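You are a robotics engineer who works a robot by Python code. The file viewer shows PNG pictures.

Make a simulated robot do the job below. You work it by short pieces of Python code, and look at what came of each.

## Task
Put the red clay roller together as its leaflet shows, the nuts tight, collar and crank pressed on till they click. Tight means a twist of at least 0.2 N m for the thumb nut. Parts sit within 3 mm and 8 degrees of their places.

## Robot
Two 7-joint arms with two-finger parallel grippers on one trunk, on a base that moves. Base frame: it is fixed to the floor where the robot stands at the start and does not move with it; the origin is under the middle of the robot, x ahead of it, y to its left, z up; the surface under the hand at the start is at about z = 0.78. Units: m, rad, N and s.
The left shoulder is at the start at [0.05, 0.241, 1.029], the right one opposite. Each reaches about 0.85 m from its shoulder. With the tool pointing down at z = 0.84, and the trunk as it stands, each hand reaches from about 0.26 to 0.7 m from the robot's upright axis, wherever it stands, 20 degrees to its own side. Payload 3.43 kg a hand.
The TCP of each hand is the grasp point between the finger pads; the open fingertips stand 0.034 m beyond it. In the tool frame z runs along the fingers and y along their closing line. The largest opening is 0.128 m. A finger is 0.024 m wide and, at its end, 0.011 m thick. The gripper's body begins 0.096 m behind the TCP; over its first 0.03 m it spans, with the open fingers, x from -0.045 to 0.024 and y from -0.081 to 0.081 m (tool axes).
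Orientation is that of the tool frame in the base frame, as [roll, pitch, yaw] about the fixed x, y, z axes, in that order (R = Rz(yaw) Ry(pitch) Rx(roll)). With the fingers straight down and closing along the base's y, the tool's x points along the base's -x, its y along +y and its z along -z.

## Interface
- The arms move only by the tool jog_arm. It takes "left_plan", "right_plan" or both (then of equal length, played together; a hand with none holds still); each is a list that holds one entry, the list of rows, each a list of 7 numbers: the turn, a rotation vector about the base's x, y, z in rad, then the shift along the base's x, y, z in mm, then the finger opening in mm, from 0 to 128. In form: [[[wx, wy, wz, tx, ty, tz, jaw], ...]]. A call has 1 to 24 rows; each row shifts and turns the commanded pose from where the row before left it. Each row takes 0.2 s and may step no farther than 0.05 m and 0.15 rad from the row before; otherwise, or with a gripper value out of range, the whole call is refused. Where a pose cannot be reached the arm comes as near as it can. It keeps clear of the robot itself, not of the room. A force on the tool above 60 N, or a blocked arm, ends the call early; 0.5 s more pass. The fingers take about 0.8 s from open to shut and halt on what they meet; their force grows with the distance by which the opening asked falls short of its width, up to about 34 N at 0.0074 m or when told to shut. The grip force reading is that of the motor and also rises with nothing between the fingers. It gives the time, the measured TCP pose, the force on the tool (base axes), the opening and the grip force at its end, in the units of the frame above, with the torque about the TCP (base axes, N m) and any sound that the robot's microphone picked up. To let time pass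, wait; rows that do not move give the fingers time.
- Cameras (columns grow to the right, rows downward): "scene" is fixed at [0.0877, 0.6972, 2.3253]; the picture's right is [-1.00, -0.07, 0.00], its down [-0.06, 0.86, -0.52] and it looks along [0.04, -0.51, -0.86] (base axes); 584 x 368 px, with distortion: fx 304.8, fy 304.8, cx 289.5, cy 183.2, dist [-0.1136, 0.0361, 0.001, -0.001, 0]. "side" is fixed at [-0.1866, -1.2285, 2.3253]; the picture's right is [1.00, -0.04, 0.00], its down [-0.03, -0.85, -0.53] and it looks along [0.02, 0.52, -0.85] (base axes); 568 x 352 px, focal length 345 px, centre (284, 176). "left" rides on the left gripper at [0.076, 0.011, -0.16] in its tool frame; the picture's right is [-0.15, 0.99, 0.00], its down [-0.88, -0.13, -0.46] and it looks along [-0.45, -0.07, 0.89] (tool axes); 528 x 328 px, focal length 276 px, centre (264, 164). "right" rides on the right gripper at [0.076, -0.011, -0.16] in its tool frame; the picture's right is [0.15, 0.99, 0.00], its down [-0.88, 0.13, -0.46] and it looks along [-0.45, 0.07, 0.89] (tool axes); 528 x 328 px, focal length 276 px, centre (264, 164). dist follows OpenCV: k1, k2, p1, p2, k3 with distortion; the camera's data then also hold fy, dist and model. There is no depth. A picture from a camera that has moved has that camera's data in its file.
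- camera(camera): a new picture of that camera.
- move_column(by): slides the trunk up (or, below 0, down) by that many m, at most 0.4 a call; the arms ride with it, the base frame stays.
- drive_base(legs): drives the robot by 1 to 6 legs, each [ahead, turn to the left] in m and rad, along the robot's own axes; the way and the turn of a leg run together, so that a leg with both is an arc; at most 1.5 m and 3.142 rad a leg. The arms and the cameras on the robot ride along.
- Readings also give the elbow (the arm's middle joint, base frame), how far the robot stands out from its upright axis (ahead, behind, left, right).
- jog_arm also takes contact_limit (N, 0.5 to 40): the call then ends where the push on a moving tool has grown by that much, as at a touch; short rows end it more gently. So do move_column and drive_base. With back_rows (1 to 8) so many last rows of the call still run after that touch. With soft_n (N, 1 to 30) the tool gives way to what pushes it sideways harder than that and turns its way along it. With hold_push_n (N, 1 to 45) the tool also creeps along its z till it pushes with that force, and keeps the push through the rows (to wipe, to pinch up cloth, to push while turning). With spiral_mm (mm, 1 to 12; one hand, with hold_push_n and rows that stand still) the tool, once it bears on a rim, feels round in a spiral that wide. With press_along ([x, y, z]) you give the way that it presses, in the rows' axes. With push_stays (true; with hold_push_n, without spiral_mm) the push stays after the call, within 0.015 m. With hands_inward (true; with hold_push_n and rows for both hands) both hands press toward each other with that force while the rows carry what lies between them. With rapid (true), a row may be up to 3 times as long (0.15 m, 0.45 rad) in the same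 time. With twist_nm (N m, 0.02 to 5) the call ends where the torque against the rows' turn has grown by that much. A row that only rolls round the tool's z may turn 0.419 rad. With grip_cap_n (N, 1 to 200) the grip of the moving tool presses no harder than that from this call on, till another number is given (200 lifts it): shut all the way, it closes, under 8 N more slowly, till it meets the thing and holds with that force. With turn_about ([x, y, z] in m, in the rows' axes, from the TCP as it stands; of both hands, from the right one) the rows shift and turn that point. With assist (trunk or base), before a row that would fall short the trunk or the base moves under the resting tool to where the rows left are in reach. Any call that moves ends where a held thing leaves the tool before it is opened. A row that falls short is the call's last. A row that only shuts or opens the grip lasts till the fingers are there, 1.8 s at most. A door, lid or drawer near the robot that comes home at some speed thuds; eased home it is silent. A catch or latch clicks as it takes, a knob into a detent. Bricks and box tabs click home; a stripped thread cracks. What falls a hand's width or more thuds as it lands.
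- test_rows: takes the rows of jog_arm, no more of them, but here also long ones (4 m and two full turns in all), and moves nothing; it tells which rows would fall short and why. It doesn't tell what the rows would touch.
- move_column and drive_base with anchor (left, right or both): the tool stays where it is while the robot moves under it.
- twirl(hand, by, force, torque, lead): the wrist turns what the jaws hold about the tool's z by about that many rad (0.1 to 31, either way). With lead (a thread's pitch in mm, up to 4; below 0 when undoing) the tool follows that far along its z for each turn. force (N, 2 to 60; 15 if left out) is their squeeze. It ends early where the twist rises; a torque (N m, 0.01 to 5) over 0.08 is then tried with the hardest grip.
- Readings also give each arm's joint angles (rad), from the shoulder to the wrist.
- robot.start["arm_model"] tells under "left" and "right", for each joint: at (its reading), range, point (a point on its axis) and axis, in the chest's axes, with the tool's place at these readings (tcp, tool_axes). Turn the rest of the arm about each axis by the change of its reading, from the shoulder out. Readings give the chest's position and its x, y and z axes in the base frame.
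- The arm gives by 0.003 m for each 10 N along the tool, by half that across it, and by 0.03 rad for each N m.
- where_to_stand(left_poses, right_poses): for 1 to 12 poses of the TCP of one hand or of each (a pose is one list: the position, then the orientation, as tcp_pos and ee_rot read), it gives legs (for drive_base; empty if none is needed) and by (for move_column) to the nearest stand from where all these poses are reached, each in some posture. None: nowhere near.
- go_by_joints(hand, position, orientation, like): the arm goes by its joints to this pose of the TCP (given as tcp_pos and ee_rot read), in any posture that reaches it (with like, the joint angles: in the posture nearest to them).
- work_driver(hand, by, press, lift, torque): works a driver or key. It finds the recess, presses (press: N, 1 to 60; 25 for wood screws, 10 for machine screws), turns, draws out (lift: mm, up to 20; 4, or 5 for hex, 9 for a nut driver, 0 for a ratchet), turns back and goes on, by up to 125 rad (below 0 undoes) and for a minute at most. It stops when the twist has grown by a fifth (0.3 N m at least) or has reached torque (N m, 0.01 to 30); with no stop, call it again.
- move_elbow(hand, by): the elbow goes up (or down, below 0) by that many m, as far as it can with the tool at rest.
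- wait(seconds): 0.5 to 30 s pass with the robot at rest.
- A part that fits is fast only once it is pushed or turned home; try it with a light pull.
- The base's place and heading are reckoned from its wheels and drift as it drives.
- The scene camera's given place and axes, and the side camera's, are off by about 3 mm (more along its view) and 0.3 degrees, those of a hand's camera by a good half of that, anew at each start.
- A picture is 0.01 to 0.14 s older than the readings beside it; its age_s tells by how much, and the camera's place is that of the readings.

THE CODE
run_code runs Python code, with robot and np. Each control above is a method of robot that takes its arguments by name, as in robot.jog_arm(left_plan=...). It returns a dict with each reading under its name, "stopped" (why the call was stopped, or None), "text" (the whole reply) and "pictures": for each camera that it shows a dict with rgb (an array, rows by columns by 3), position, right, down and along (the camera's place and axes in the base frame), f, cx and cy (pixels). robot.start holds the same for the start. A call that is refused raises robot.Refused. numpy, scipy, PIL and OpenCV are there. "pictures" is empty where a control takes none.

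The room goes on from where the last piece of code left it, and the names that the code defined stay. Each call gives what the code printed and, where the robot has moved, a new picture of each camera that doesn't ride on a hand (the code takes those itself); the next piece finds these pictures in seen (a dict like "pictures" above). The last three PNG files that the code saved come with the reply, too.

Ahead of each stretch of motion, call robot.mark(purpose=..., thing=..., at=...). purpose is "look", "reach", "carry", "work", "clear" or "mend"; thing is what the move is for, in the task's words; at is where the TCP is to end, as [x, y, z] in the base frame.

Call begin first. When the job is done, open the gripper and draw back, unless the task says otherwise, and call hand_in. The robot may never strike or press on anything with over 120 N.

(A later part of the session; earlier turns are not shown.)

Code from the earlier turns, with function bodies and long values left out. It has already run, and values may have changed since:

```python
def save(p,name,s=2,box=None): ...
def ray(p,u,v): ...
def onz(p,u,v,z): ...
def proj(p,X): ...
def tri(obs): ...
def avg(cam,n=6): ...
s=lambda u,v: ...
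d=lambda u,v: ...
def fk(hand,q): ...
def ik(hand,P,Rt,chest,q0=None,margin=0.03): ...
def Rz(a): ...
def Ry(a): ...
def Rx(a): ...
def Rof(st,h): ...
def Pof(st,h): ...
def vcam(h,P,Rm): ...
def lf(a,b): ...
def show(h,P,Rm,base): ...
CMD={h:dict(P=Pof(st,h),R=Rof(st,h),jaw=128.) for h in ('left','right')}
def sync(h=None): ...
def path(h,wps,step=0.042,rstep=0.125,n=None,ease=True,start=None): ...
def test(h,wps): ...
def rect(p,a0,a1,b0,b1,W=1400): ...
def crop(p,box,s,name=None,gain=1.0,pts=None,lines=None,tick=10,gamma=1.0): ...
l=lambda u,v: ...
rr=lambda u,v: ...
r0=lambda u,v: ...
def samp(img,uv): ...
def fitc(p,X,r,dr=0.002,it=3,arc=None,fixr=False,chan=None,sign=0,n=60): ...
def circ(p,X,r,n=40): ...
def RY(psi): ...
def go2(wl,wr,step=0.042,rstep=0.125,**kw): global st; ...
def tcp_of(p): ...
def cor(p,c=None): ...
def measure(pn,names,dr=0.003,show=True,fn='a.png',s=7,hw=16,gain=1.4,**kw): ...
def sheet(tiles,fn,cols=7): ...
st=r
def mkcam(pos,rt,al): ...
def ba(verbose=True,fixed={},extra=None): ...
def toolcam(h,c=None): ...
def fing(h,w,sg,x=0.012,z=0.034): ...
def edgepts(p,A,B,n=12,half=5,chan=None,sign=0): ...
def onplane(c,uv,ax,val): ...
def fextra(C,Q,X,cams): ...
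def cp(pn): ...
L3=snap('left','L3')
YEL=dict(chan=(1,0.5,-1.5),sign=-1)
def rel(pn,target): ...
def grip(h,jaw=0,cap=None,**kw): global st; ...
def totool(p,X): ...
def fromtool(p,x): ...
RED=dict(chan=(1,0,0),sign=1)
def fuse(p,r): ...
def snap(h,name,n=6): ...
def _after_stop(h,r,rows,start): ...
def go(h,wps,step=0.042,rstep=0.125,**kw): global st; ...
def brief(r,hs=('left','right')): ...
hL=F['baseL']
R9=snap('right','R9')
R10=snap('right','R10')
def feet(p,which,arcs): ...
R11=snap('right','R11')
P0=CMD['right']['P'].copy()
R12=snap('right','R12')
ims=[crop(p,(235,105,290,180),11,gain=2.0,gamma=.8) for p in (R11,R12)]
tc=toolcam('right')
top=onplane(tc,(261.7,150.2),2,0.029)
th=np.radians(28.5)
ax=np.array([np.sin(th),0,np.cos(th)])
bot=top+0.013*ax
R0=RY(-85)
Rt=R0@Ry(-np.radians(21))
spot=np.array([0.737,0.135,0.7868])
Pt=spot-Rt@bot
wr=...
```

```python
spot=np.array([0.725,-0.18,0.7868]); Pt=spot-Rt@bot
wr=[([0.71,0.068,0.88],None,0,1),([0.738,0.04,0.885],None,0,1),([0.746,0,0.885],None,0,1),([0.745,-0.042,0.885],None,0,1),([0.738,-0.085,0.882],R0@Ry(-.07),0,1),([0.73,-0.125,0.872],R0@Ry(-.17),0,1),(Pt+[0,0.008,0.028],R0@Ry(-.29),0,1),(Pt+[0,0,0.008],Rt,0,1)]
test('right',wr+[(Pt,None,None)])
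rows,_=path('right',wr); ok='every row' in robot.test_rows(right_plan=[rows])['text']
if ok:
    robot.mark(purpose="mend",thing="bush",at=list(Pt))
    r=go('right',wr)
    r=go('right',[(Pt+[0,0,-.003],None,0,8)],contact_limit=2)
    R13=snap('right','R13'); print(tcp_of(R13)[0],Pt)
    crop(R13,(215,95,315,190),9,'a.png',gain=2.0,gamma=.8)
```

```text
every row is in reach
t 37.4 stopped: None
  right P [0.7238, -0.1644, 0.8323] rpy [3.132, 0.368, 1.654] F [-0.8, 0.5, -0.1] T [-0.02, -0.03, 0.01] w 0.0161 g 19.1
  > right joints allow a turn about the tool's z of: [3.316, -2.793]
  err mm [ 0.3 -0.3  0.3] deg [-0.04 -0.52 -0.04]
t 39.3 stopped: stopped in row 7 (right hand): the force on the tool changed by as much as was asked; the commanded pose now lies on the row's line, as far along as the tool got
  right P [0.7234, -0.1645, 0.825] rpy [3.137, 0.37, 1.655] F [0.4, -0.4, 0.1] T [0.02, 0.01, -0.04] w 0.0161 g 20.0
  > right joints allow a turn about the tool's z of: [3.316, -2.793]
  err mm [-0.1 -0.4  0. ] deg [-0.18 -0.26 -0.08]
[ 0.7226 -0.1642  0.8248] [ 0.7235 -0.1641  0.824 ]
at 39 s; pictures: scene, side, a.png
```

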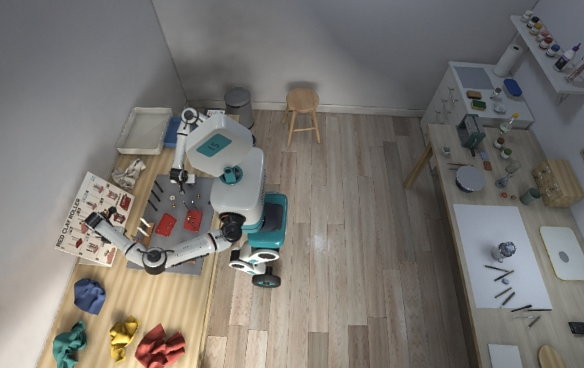

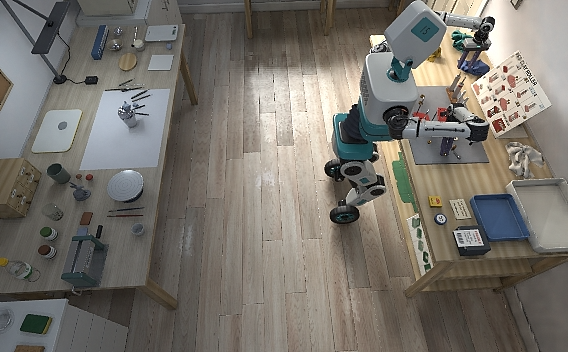

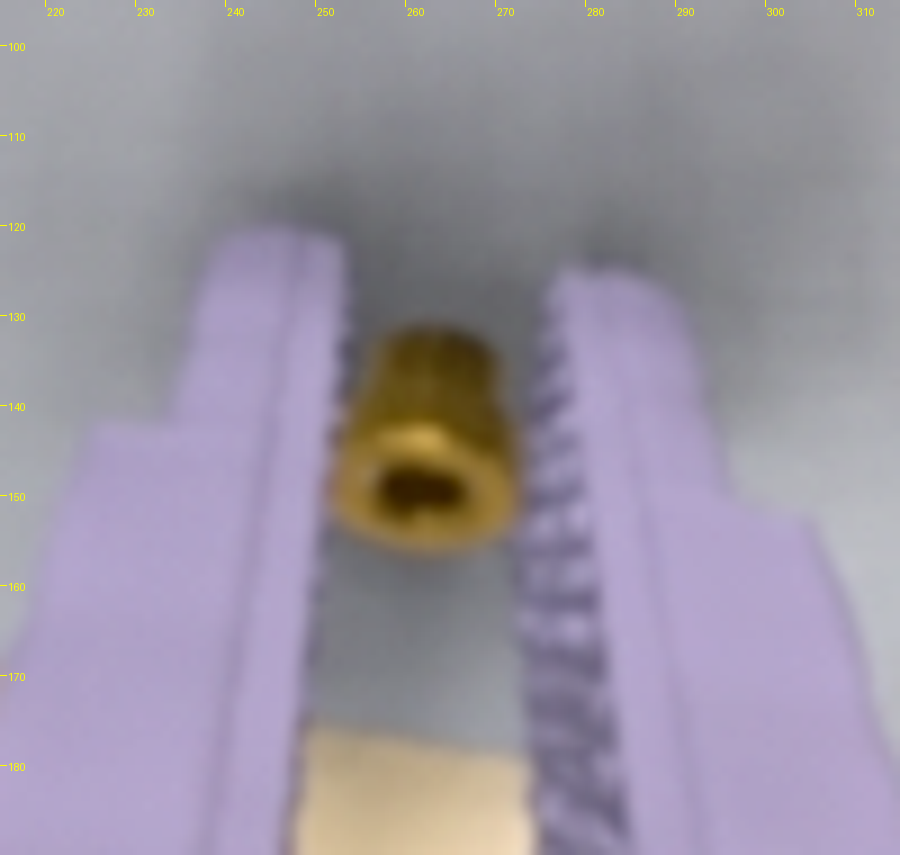

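```python
r=grip('right',29)
sp=fromtool(R13,bot); print(sp)
Pv=np.array([sp[0],sp[1],0.8265])+(CMD['right']['P']-tcp_of(R13)[0])
tipa=CMD['right']['P']+Rt@[0,0,.034]; tipb=Pv+R0@[0,0,.034]
wr=[]
for k in (1,2,3):
    Rk=R0@Ry(-np.radians(21)*(1-k/3)); tip=tipa+(tipb-tipa)*k/3+[0,0,0.0015*(k<3)]; wr.append((tip-Rk@[0,0,.034],Rk,29,1))
r=go('right',wr)
R14=snap('right','R14'); print(tcp_of(R14)[0]); c=cor(R14)
o=fitc(c,[sp[0],sp[1],0.7995],.0083,dr=.003,fixr=True,**YEL); print(o,totool(R14,o['X']))
crop(R14,(215,95,315,190),9,'a.png',gain=2.0,gamma=.8,lines=[circ(c,o['X'],o['r'])])
```

```text
t 40.1 stopped: None
  right P [0.7234, -0.1645, 0.825] rpy [3.137, 0.37, 1.655] F [-0.11, 0.09, -0.09] T [0.03, 0.0, 0.01] w 0.0291 g 0.1
  > right joints allow a turn about the tool's z of: [3.316, -2.793]
[ 0.7243 -0.1802  0.7877]
t 41.2 stopped: None
  right P [0.7259, -0.1809, 0.8277] rpy [3.134, -0.003, 1.657] F [-0.5, 0.1, -0.1] T [0.02, -0.01, -0.01] w 0.0291 g 0.1
  > right joints allow a turn about the tool's z of: [3.491, -2.443]
  err mm [ 0.7 -0.8  1. ] deg [ 0.21 -0.42 -0.06]
[ 0.7255 -0.1808  0.8275]
{'X': array([ 0.7246, -0.1763,  0.7995]), 'r': 0.0083, 'uv': array([262.9782, 135.3104]), 'res': np.float64(0.1356571949858666), 'n': 58} [ 0.0045 -0.0007  0.0281]
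at 41 s; pictures: scene, side, a.png
```

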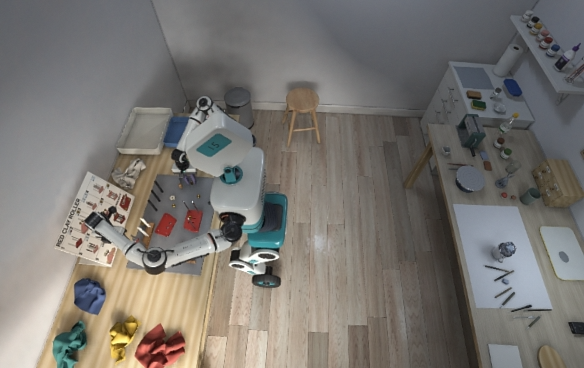

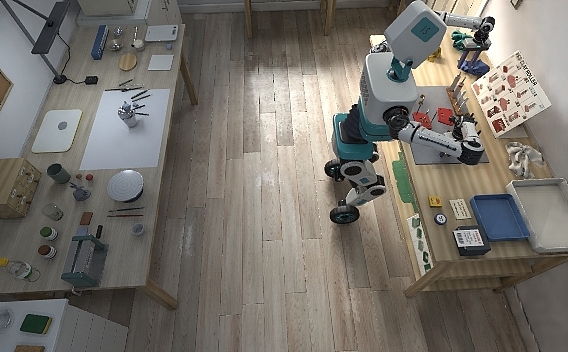

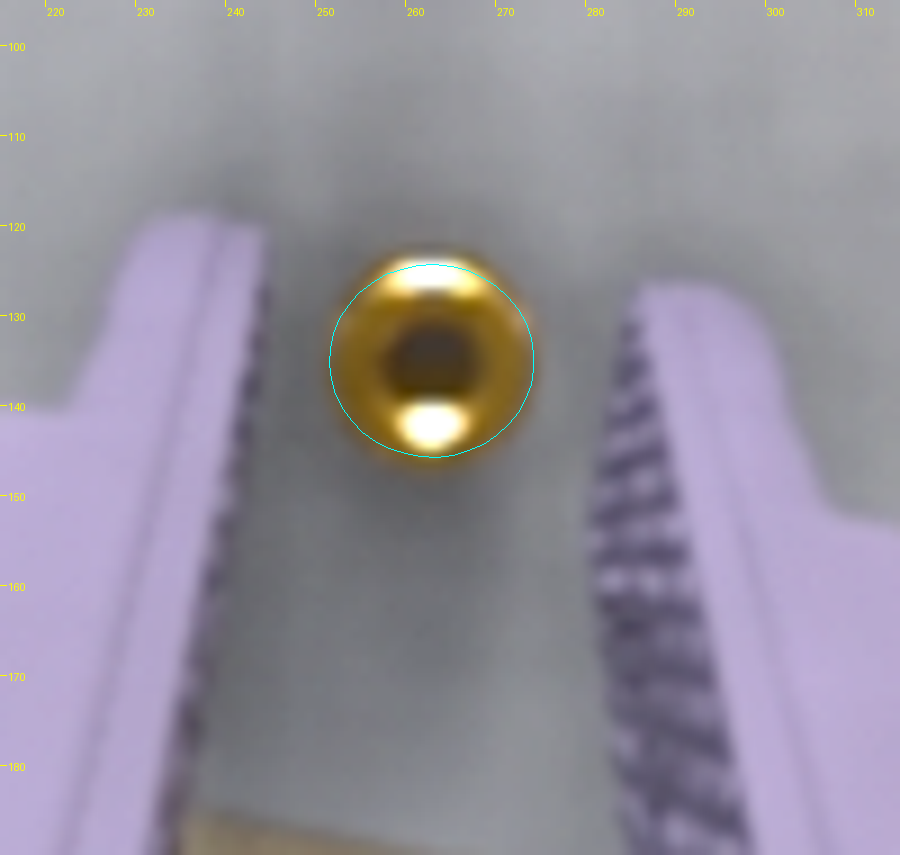

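```python
P0=CMD['right']['P']+[-0.0008,0.004,0]
r=go('right',[(P0,None,22,1)])
r=grip('right',0,cap=200)
R15=snap('right','R15'); c=cor(R15)
o=fitc(c,o['X'],.0083,dr=.002,fixr=True,**YEL); held=totool(R15,o['X']); print(o,held,tcp_of(R15)[0])
robot.mark(purpose="carry",thing="bush",at=[hL[0],hL[1],0.837])
wr=[([0.727,-0.17,0.85],None,0,1),([0.733,-0.135,0.872],None,0,1),([0.741,-0.092,0.883],None,0,1),([0.746,-0.046,0.885],None,0,1),([0.746,0.0,0.885],None,0,1),([0.738,0.04,0.883],None,0,1),([0.71,0.067,0.877],None,0,1),([0.687,0.074,0.864],None,0,1),([0.6805,0.0755,0.851],None,0,1)]
r=go('right',wr)
R16=snap('right','R16'); c=cor(R16); print(tcp_of(R16)[0])
fo=feet(R16,['NR','NL'],None); print({k:(v['X'],v['uv']) for k,v in fo.items()})
ims=[crop(p,(235,110,290,185),11,gain=2.0,gamma=.8) for p in (R15,R16)]
sheet([np.array(i) for i in ims],'a.png',2)
```

```text
t 42.0 stopped: None
  right P [0.7246, -0.1762, 0.8266] rpy [-3.14, -0.003, 1.655] F [0.2, 0.7, 0.1] T [0.0, 0.04, 0.01] w 0.0218 g 0.0
  > right joints allow a turn about the tool's z of: [3.491, -2.443]
  err mm [ 0.2 -0.1 -0.1] deg [ 0.16  0.11 -0.18]
t 42.5 stopped: None
  right P [0.7245, -0.1761, 0.8265] rpy [-3.139, -0.003, 1.655] F [0.67, 0.37, 0.15] T [0.0, -0.02, -0.02] w 0.016 g 33.8
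  > right joints allow a turn about the tool's z of: [3.491, -2.443]
{'X': array([ 0.7247, -0.1761,  0.7995]), 'r': 0.0083, 'uv': array([263.4252, 142.0214]), 'res': np.float64(0.2707247106151655), 'n': 55} [-0.0005  0.0004  0.0275] [ 0.7244 -0.1757  0.827 ]
t 44.8 stopped: None
  right P [0.6795, 0.0755, 0.851] rpy [-3.141, 0.0, 1.658] F [-0.2, -0.6, -0.1] T [0.04, 0.03, -0.01] w 0.016 g 34.1
  > right joints allow a turn about the tool's z of: [3.142, -2.967]
  err mm [-1.  0.  0.] deg [-0.    0.03 -0.  ]
[0.679  0.0751 0.8508]
{'NR': (array([0.6383, 0.0112, 0.802 ]), array([202.36  , 187.4015])), 'NL': (array([0.6386, 0.1062, 0.802 ]), array([219.5328,  80.7871]))}
at 45 s; pictures: scene, side, a.png
```

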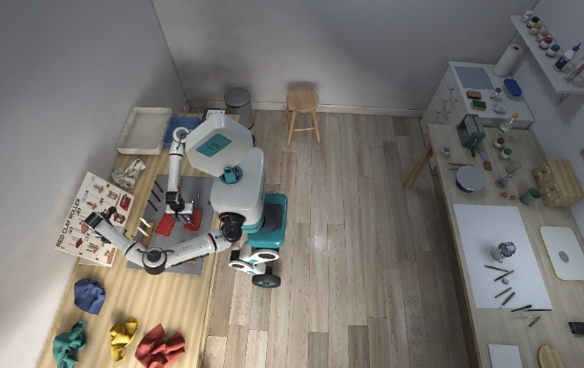

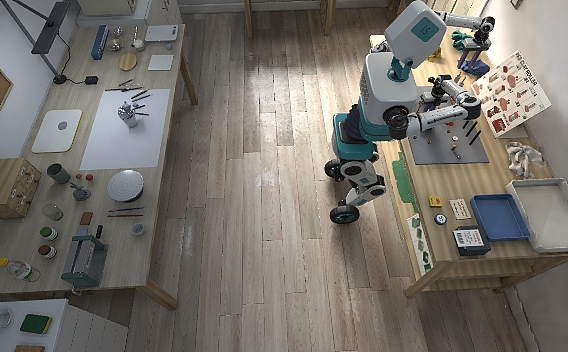

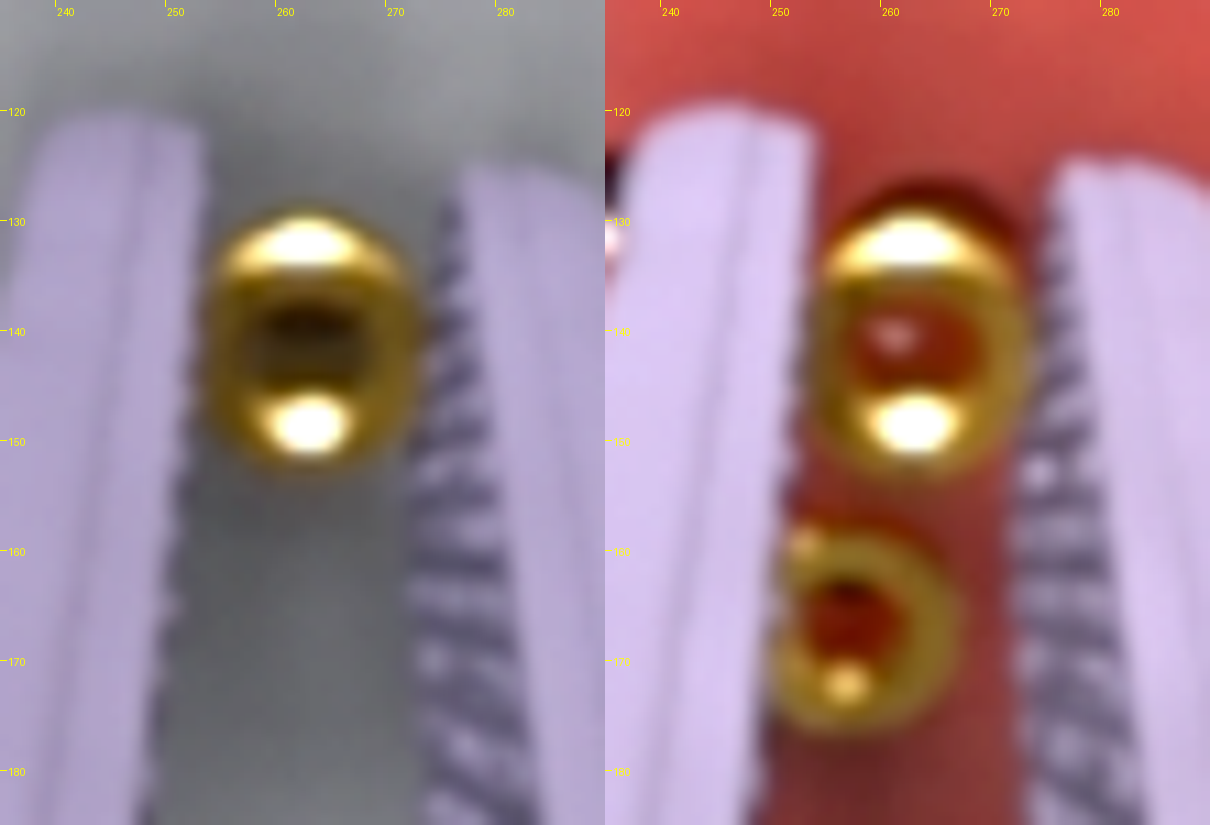

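```python
for nm,p in (('R12',R12),('R16',R16),('R9',R9)):
    c=cor(p); fo=feet(p,['NR','NL'],None)
    oL=fitc(c,[0.681,0.074,0.8020],.0066,dr=.002,arc=(-10,190) if nm=='R12' else (30,130),fixr=nm!='R12',**RED)
    o1=fitc(c,[0.6805,0.046,0.807],.0083,dr=.002,arc=(-130,60),fixr=True,**YEL)
    print(nm,'NR',fo['NR']['X'],'NL',fo['NL']['X'],'hole',oL['X'],round(oL['r']*1000,2),'bush1',o1['X'])
    if nm=='R12': im=crop(p,(240,105,290,150),14,gain=1.6,lines=[circ(c,oL['X'],oL['r']),circ(c,oL['X'],.0075)]); im.save('a.png')
c=cor(R16); zt=fromtool(R16,held)[2]
ob=fitc(c,fromtool(R16,held),.0083,dr=.002,arc=(180,360),fixr=True,**YEL); print(ob, onz(c,263.2,142.2,zt))
```

```text
R12 NR [0.6379 0.0118 0.802 ] NL [0.6385 0.1072 0.802 ] hole [0.6806 0.0737 0.802 ] 6.56 bush1 [0.6788 0.0452 0.807 ]
R16 NR [0.6383 0.0112 0.802 ] NL [0.6386 0.1062 0.802 ] hole [0.6809 0.0733 0.802 ] 6.6 bush1 [0.6808 0.0448 0.807 ]
R9 NR [0.6386 0.0118 0.802 ] NL [0.6391 0.1065 0.802 ] hole [0.6817 0.0736 0.802 ] 6.6 bush1 [0.6811 0.0452 0.807 ]
{'X': array([0.6791, 0.0733, 0.8233]), 'r': 0.0083, 'uv': array([262.5732, 143.6145]), 'res': np.float64(0.09634663531103507), 'n': 39} [0.6793 0.0745 0.8233]
at 45 s; pictures: a.png
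```

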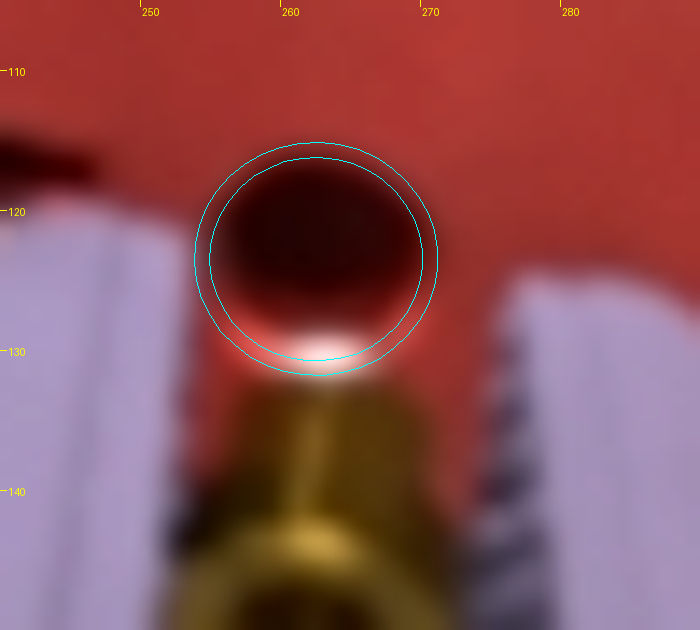

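```python
P0=CMD['right']['P']+[0.0017,-0.0004,0]
r=go('right',[(P0+[0,0,-.004],None,0,1),(P0+[0,0,-.017],None,0,8)],contact_limit=2.5)
R17=snap('right','R17'); print(tcp_of(R17)[0]); c=cor(R17)
fo=feet(R17,['NR','NL'],None); print({k:(v['X']) for k,v in fo.items()})
ims=[crop(p,(235,110,290,185),11,gain=2.0,gamma=.8) for p in (R16,R17)]
sheet([np.array(i) for i in ims],'a.png',2)
```

```text
t 46.5 stopped: stopped in row 6 (right hand): the force on the tool changed by as much as was asked; the commanded pose now lies on the row's line, as far along as the tool got
  right P [0.6813, 0.0748, 0.8412] rpy [-3.141, 0.0, 1.658] F [-0.7, -0.4, 0.0] T [0.0, 0.04, -0.01] w 0.016 g 34.0
  > right joints allow a turn about the tool's z of: [3.142, -2.967]
  err mm [-0.9 -0.3  0. ] deg [-0.    0.03 -0.  ]
[0.6806 0.0745 0.8418]
{'NR': array([0.6376, 0.0112, 0.802 ]), 'NL': array([0.6379, 0.1063, 0.802 ])}
at 47 s; pictures: scene, side, a.png
```

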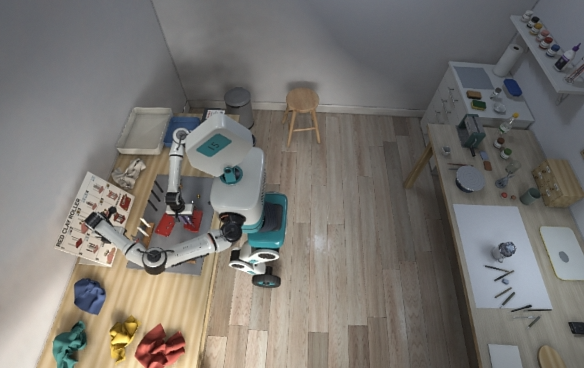

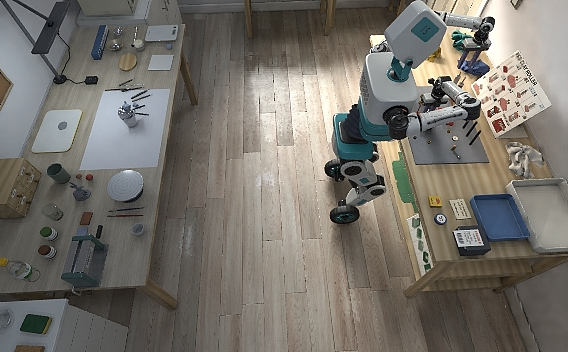

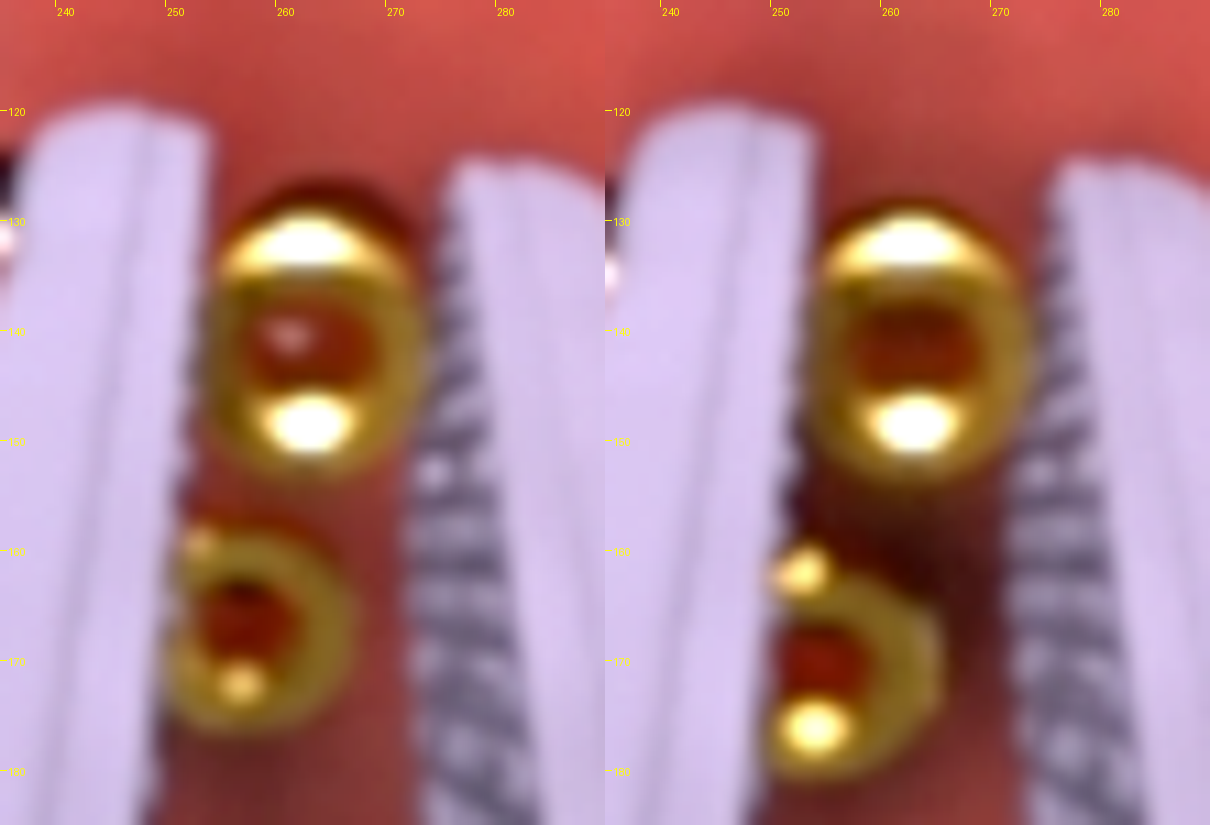

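```python
def spiral(h,push=8,mm=2,n=2,**kw):
    global st
    j=CMD[h]['jaw']
    r=robot.jog_arm(**{h+'_plan':[[[0,0,0,0,0,0,j]]*n]},hold_push_n=push,spiral_mm=mm,**kw); st=r; brief(r,(h,)); CMD[h]['P']=Pof(r,h); return r
r=spiral('right',8,2)
R18=snap('right','R18'); print(tcp_of(R18)[0]); c=cor(R18)
fo=feet(R18,['NR','NL'],None); print({k:(v['X']) for k,v in fo.items()})
ims=[crop(p,(235,110,290,185),11,gain=2.0,gamma=.8) for p in (R17,R18)]
sheet([np.array(i) for i in ims],'a.png',2)
```

```text
t 63.4 stopped: None
  right P [0.6809, 0.0731, 0.839] rpy [-3.141, 0.004, 1.657] F [-0.83, -0.75, 7.71] T [0.03, 0.1, 0.01] w 0.016 g 33.9
  > right joints allow a turn about the tool's z of: [3.142, -2.967]
  > the right tool went since the first touch: [-0.0006, -0.0003, -0.0028]
[0.6809 0.0737 0.8385]
{'NR': array([0.6381, 0.0111, 0.802 ]), 'NL': array([0.6389, 0.1061, 0.802 ])}
at 63 s; pictures: scene, side, a.png
```

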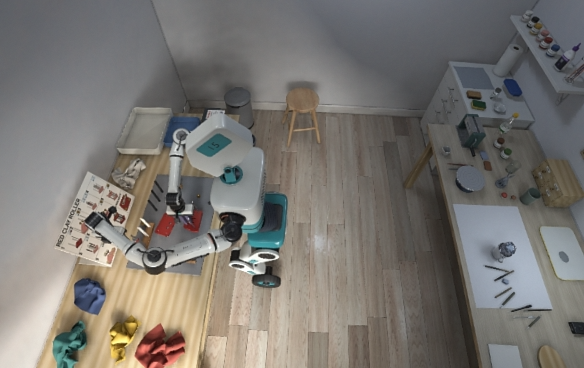

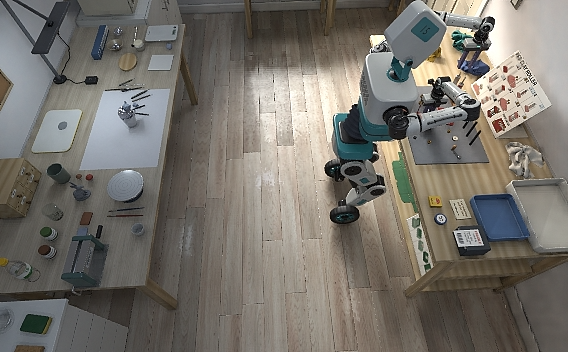

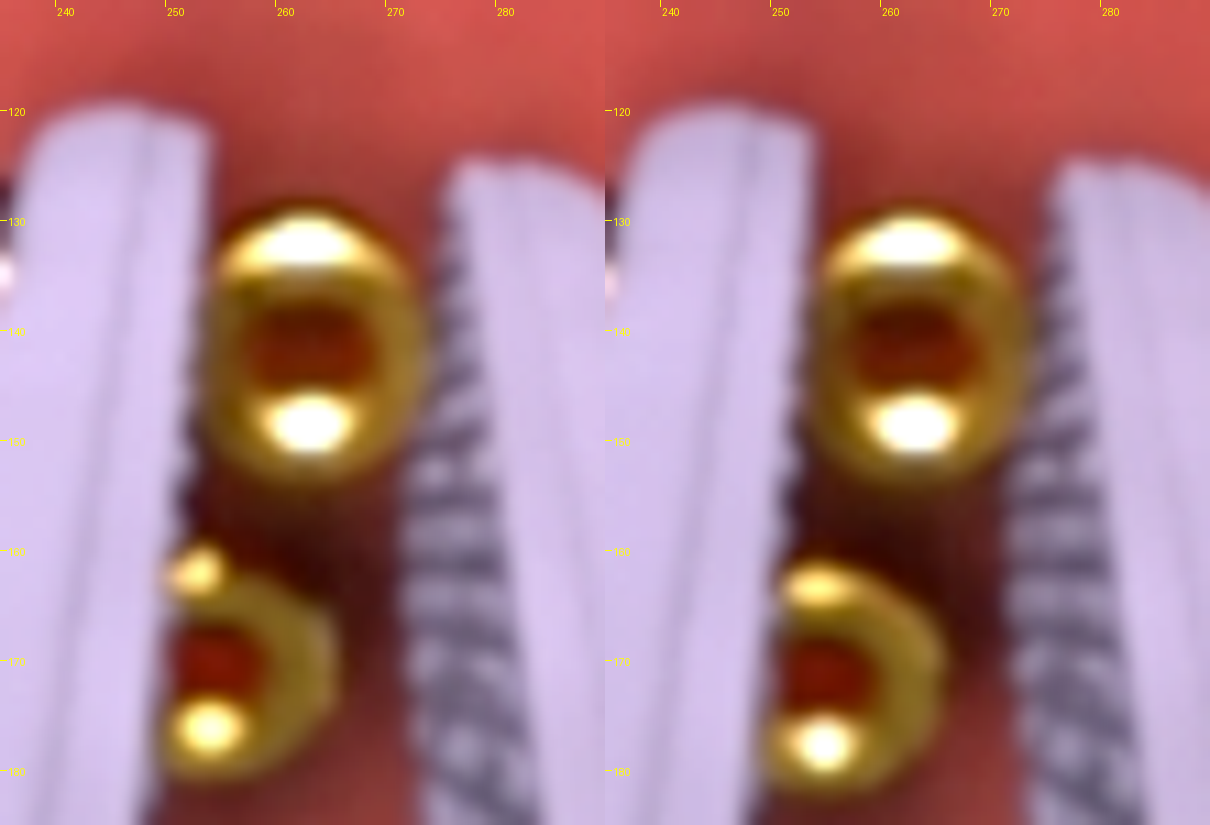

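```python
r=grip('right',23)
R19=snap('right','R19'); print(tcp_of(R19)[0]); c=cor(R19)
ims=[crop(p,(235,110,290,190),11,gain=2.0,gamma=.8) for p in (R18,R19)]
sheet([np.array(i) for i in ims],'a.png',2)
o1=fitc(c,[0.6805,0.046,0.807],.0083,dr=.002,arc=(180,360),fixr=True,**YEL);o2=fitc(c,[0.6805,0.074,0.807],.0083,dr=.003,arc=(180,360),fixr=True,**YEL);print(o1,o2)
```

```text
t 64.6 stopped: None
  right P [0.6809, 0.0731, 0.8392] rpy [3.14, 0.004, 1.654] F [-0.19, 0.0, 0.11] T [0.0, -0.02, 0.0] w 0.0228 g 0.1
  > right joints allow a turn about the tool's z of: [3.142, -2.967]
[0.6809 0.0736 0.8387]
{'X': array([0.6806, 0.045 , 0.807 ]), 'r': 0.0083, 'uv': array([254.5438, 171.6672]), 'res': np.float64(0.12299548006750553), 'n': 55} {'X': array([0.6807, 0.0724, 0.807 ]), 'r': 0.0083, 'uv': array([262.3799, 140.4902]), 'res': np.float64(0.3983011443017056), 'n': 50}
at 65 s; pictures: scene, side, a.png
```

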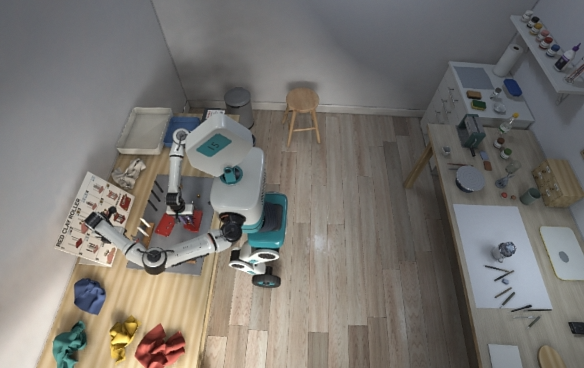

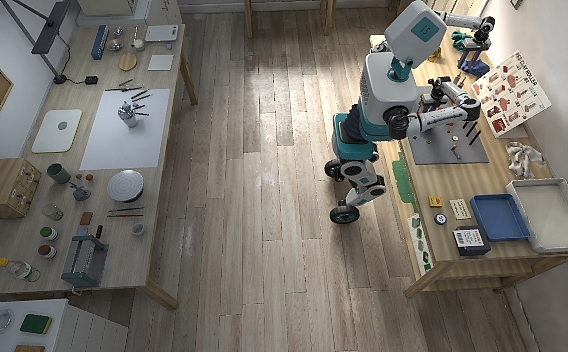

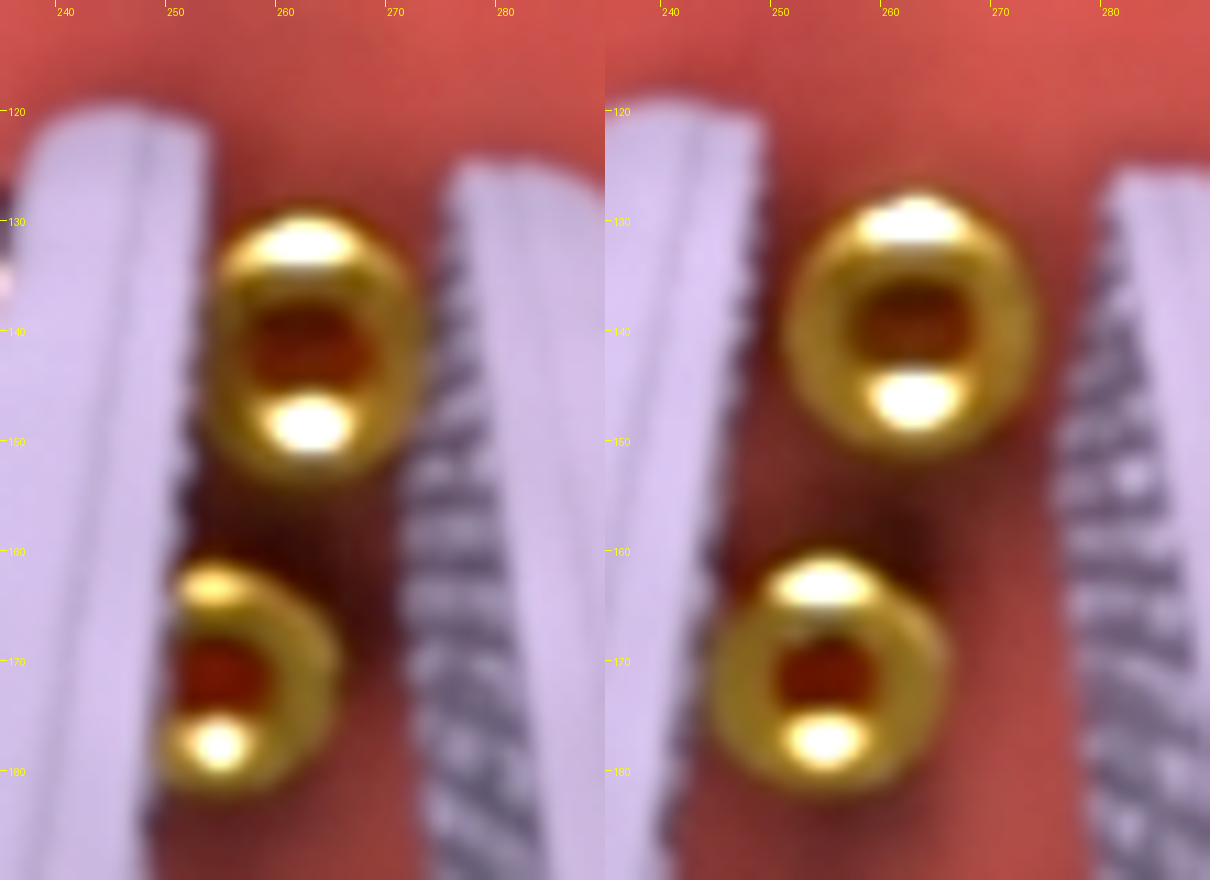

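```python
CMD['right']['P']=np.array([0.6809,0.0738,0.839])
robot.mark(purpose="reach",thing="plain roller",at=[0.8937,0.2895,0.914])
tg=rel('L7',[0.8937,0.2895,0.914]); print(tg)
wr=[([0.682,0.073,0.878],None,25,1),([0.70,0.068,0.915],None,28,1),([0.728,0.05,0.945],None,30,1),([0.75,0.02,0.97],None,30,1),([0.86,-0.17,1.0],RY(-90),30)]
wl=[(None,None,48,2),(tg+[0,0,.07],None,44,2),(tg+[0,0,.015],None,40,3),(tg,None,40,2)]
r=go2(wl,wr)
L20=snap('left','L20');R20=snap('right','R20'); print(tcp_of(L20)[0])
crop(L20,(190,0,340,220),6,'a.png',gain=1.6)
save(R20,'r.png',2)
```

```text
[0.8956 0.2899 0.9158]
t 67.1 stopped: None
  left P [0.8946, 0.2899, 0.915] rpy [-3.137, 0.005, -1.573] F [-1.0, 0.1, 0.0] T [0.0, -0.03, 0.0] w 0.0403 g 0.0
  right P [0.8585, -0.1718, 0.9964] rpy [-3.135, -0.002, 1.565] F [0.5, 0.1, -0.3] T [0.01, 0.0, -0.01] w 0.0298 g 0.0
  > left joints allow a turn about the tool's z of: [1.92, -4.014]
  > right joints allow a turn about the tool's z of: [4.014, -2.269]
  err left [-1.   0.  -0.8] deg [ 0.29 -0.26 -0.13]
  err right [-1.5 -1.8 -3.6] deg [ 0.12  0.38 -0.33]
[0.8948 0.2902 0.9154]
at 67 s; pictures: scene, side, a.png, r.png
```

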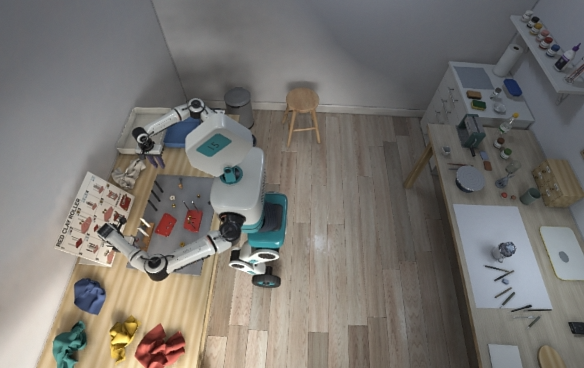

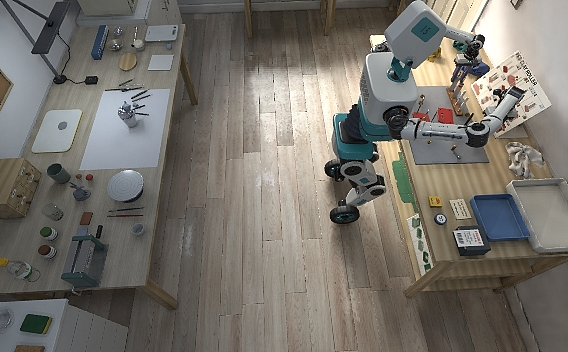

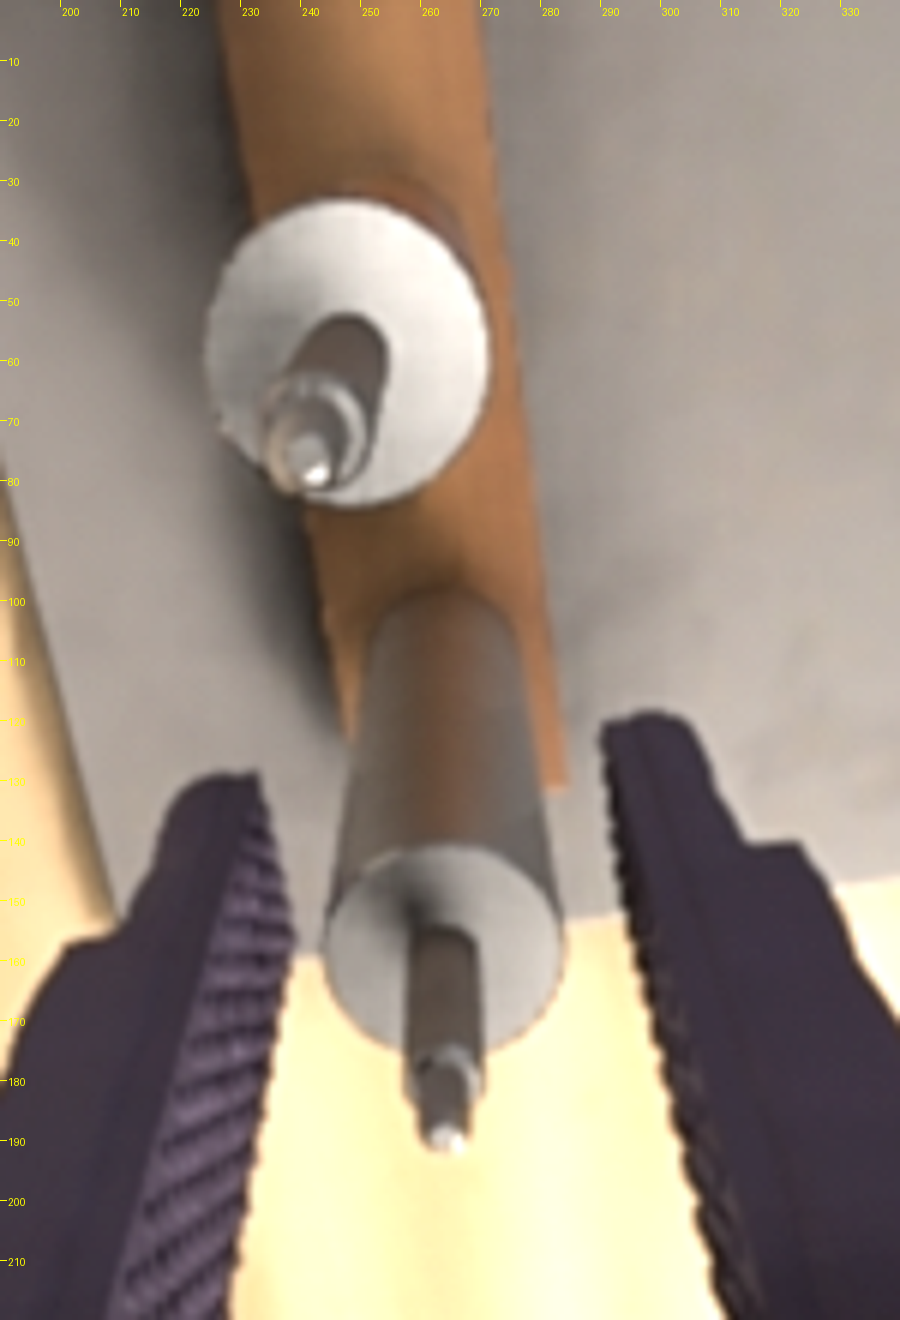

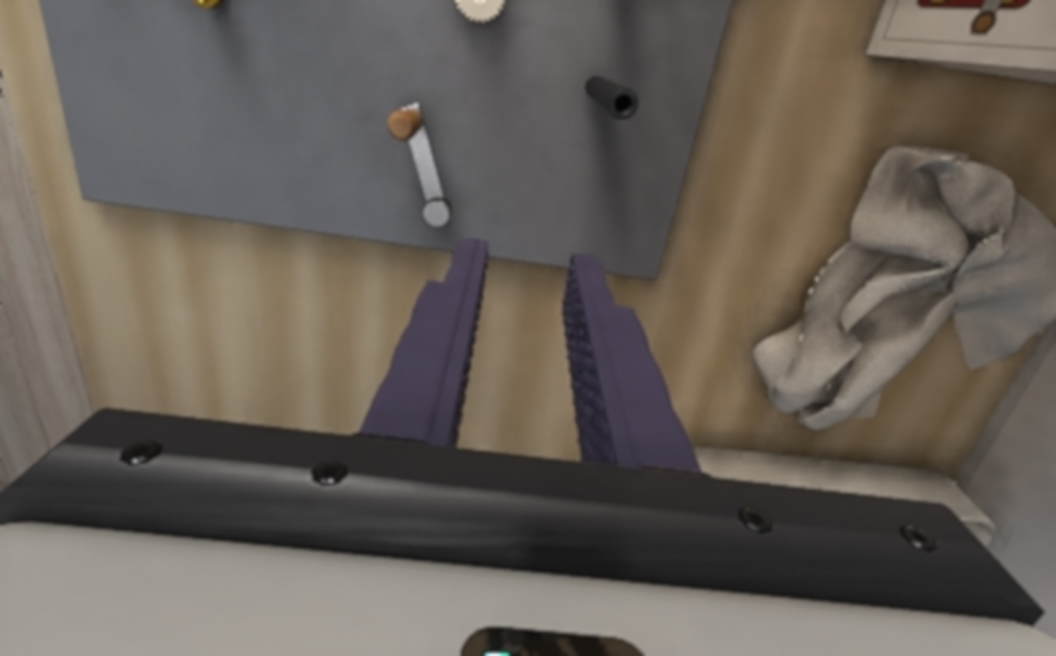

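```python
L20=snap('left','L20',16); c=cor(L20)
ot=fitc(c,[0.8945,0.290,0.914],.0125,dr=.003); orr=fitc(c,[0.894,0.2297,0.914],.0125,dr=.003); print(ot,orr,sep='\n'); print(totool(L20,ot['X']))
ob=fitc(c,[0.8945,0.290,0.804],.0125,dr=.003,arc=(200,340),fixr=True); print(ob)
ims=[crop(L20,(226,45,266,90),18,gain=1.5,tick=5),crop(L20,(244,150,284,195),18,gain=1.5,tick=5)]
sheet([np.array(i) for i in ims],'a.png',2)
crop(L3,(232,150,275,187),20,'b.png',gain=1.0,tick=5)
```

```text
{'X': array([0.8949, 0.2911, 0.914 ]), 'r': np.float64(0.01296523260234266), 'uv': array([263.9948, 159.7089]), 'res': np.float64(0.11266657363560027), 'n': 57}
{'X': array([0.8944, 0.2303, 0.914 ]), 'r': np.float64(0.012743975210378384), 'uv': array([247.7325,  59.7516]), 'res': np.float64(0.04451142569084078), 'n': 60}
[-0.0009 -0.      0.0014]
{'X': array([0.8942, 0.291 , 0.804 ]), 'r': 0.0125, 'uv': array([264.8503, 110.3286]), 'res': np.float64(0.22338339218448502), 'n': 56}
at 67 s; pictures: a.png, b.png
```

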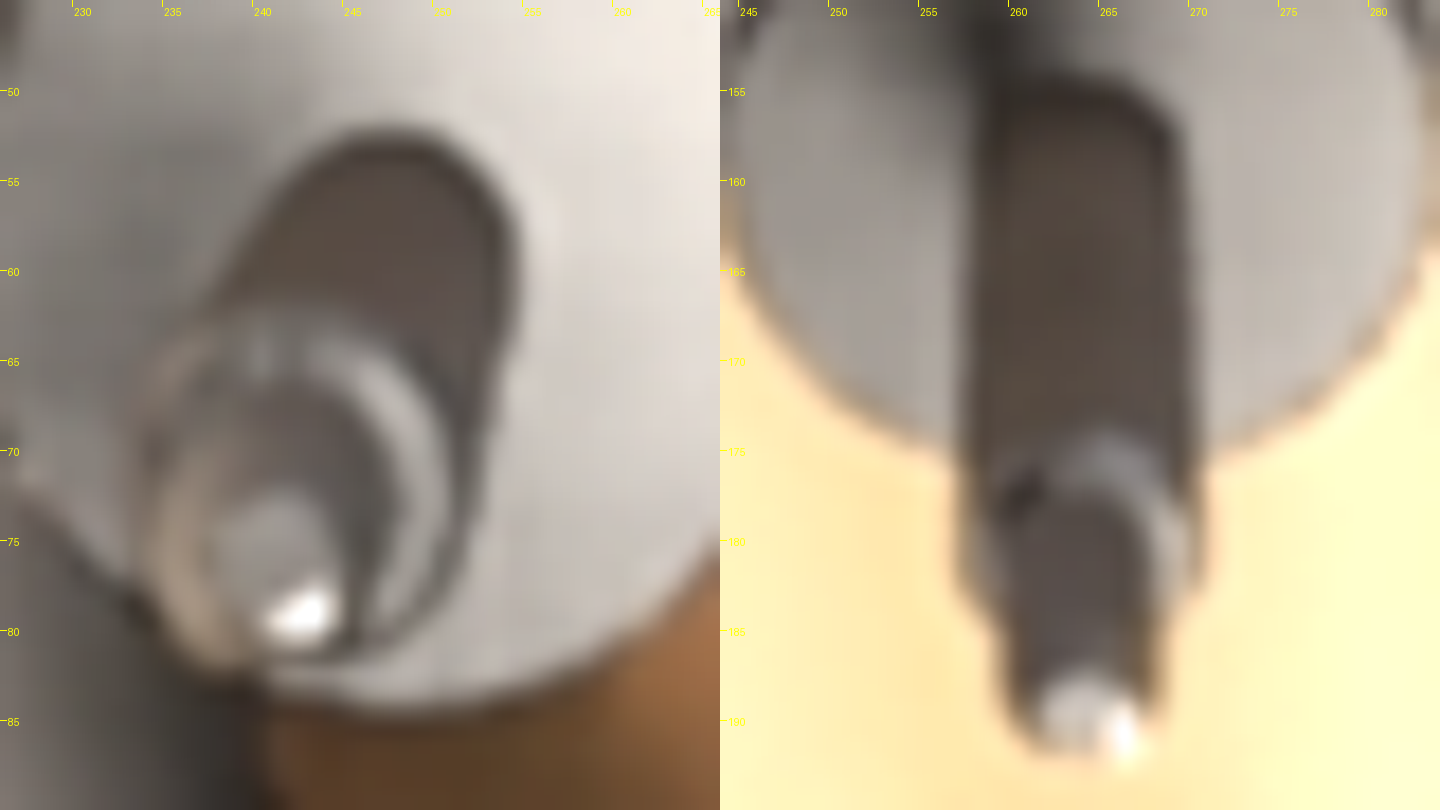

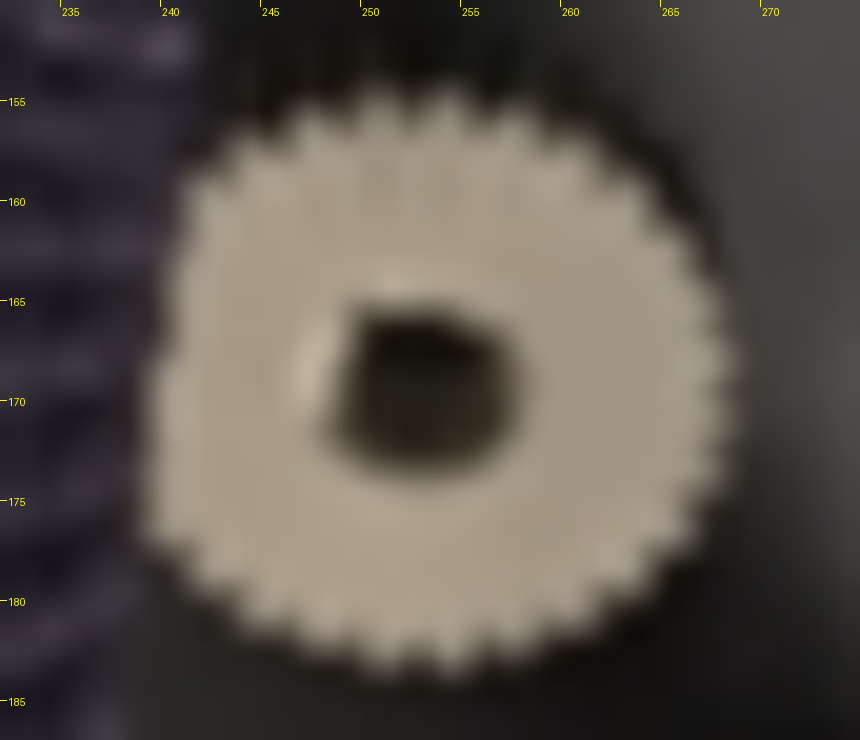

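```python
r=grip('left',0,cap=200)
L21=snap('left','L21'); c=cor(L21)
ot=fitc(c,ot['X'],.0129,dr=.002); top_t=totool(L21,ot['X']); ob=fitc(c,[0.8945,0.291,0.804],.0129,dr=.003,arc=(200,340),fixr=True); bot_t=totool(L21,ob['X']); print(top_t,bot_t,tcp_of(L21)[0])
zpick=tcp_of(L21)[0][2]
P0=CMD['left']['P'].copy()
robot.mark(purpose="carry",thing="plain roller",at=[hL[0],hL[1],0.92])
wl=[(P0+[0,0,.008],None,0,1),(P0+[0,0,.024],None,0,1),(P0+[-.004,0,.042],None,0,1),([0.865,0.282,0.963],None,0,1),([0.832,0.257,0.963],None,0,1),([0.73,0.125,0.961],None,0,4),([0.703,0.093,0.957],None,0,1),([0.686,0.078,0.951],None,0,1),([0.6815,0.0745,0.944],None,0,1)]
r=go('left',wl)
L22=snap('left','L22'); c=cor(L22); print(tcp_of(L22)[0])
crop(L22,(190,30,340,200),7,'a.png',gain=1.8)
```

```text
t 67.8 stopped: None
  left P [0.8946, 0.2888, 0.9149] rpy [-3.137, 0.005, -1.573] F [-0.17, -0.1, -0.13] T [0.0, 0.02, -0.02] w 0.0254 g 33.9
  > left joints allow a turn about the tool's z of: [1.92, -4.014]
[-0.001   0.0001  0.0008] [-0.0002  0.      0.1108] [0.8953 0.2889 0.9148]
t 70.5 stopped: None
  left P [0.6804, 0.0733, 0.9423] rpy [-3.137, 0.005, -1.573] F [0.0, 0.2, -1.6] T [-0.06, 0.03, -0.01] w 0.0254 g 33.7
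  > left joints allow a turn about the tool's z of: [2.967, -3.665]
  err mm [-1.1 -1.2 -1.7] deg [ 0.29 -0.26 -0.13]
[0.6797 0.0729 0.9424]
at 71 s; pictures: scene, side, a.png
```

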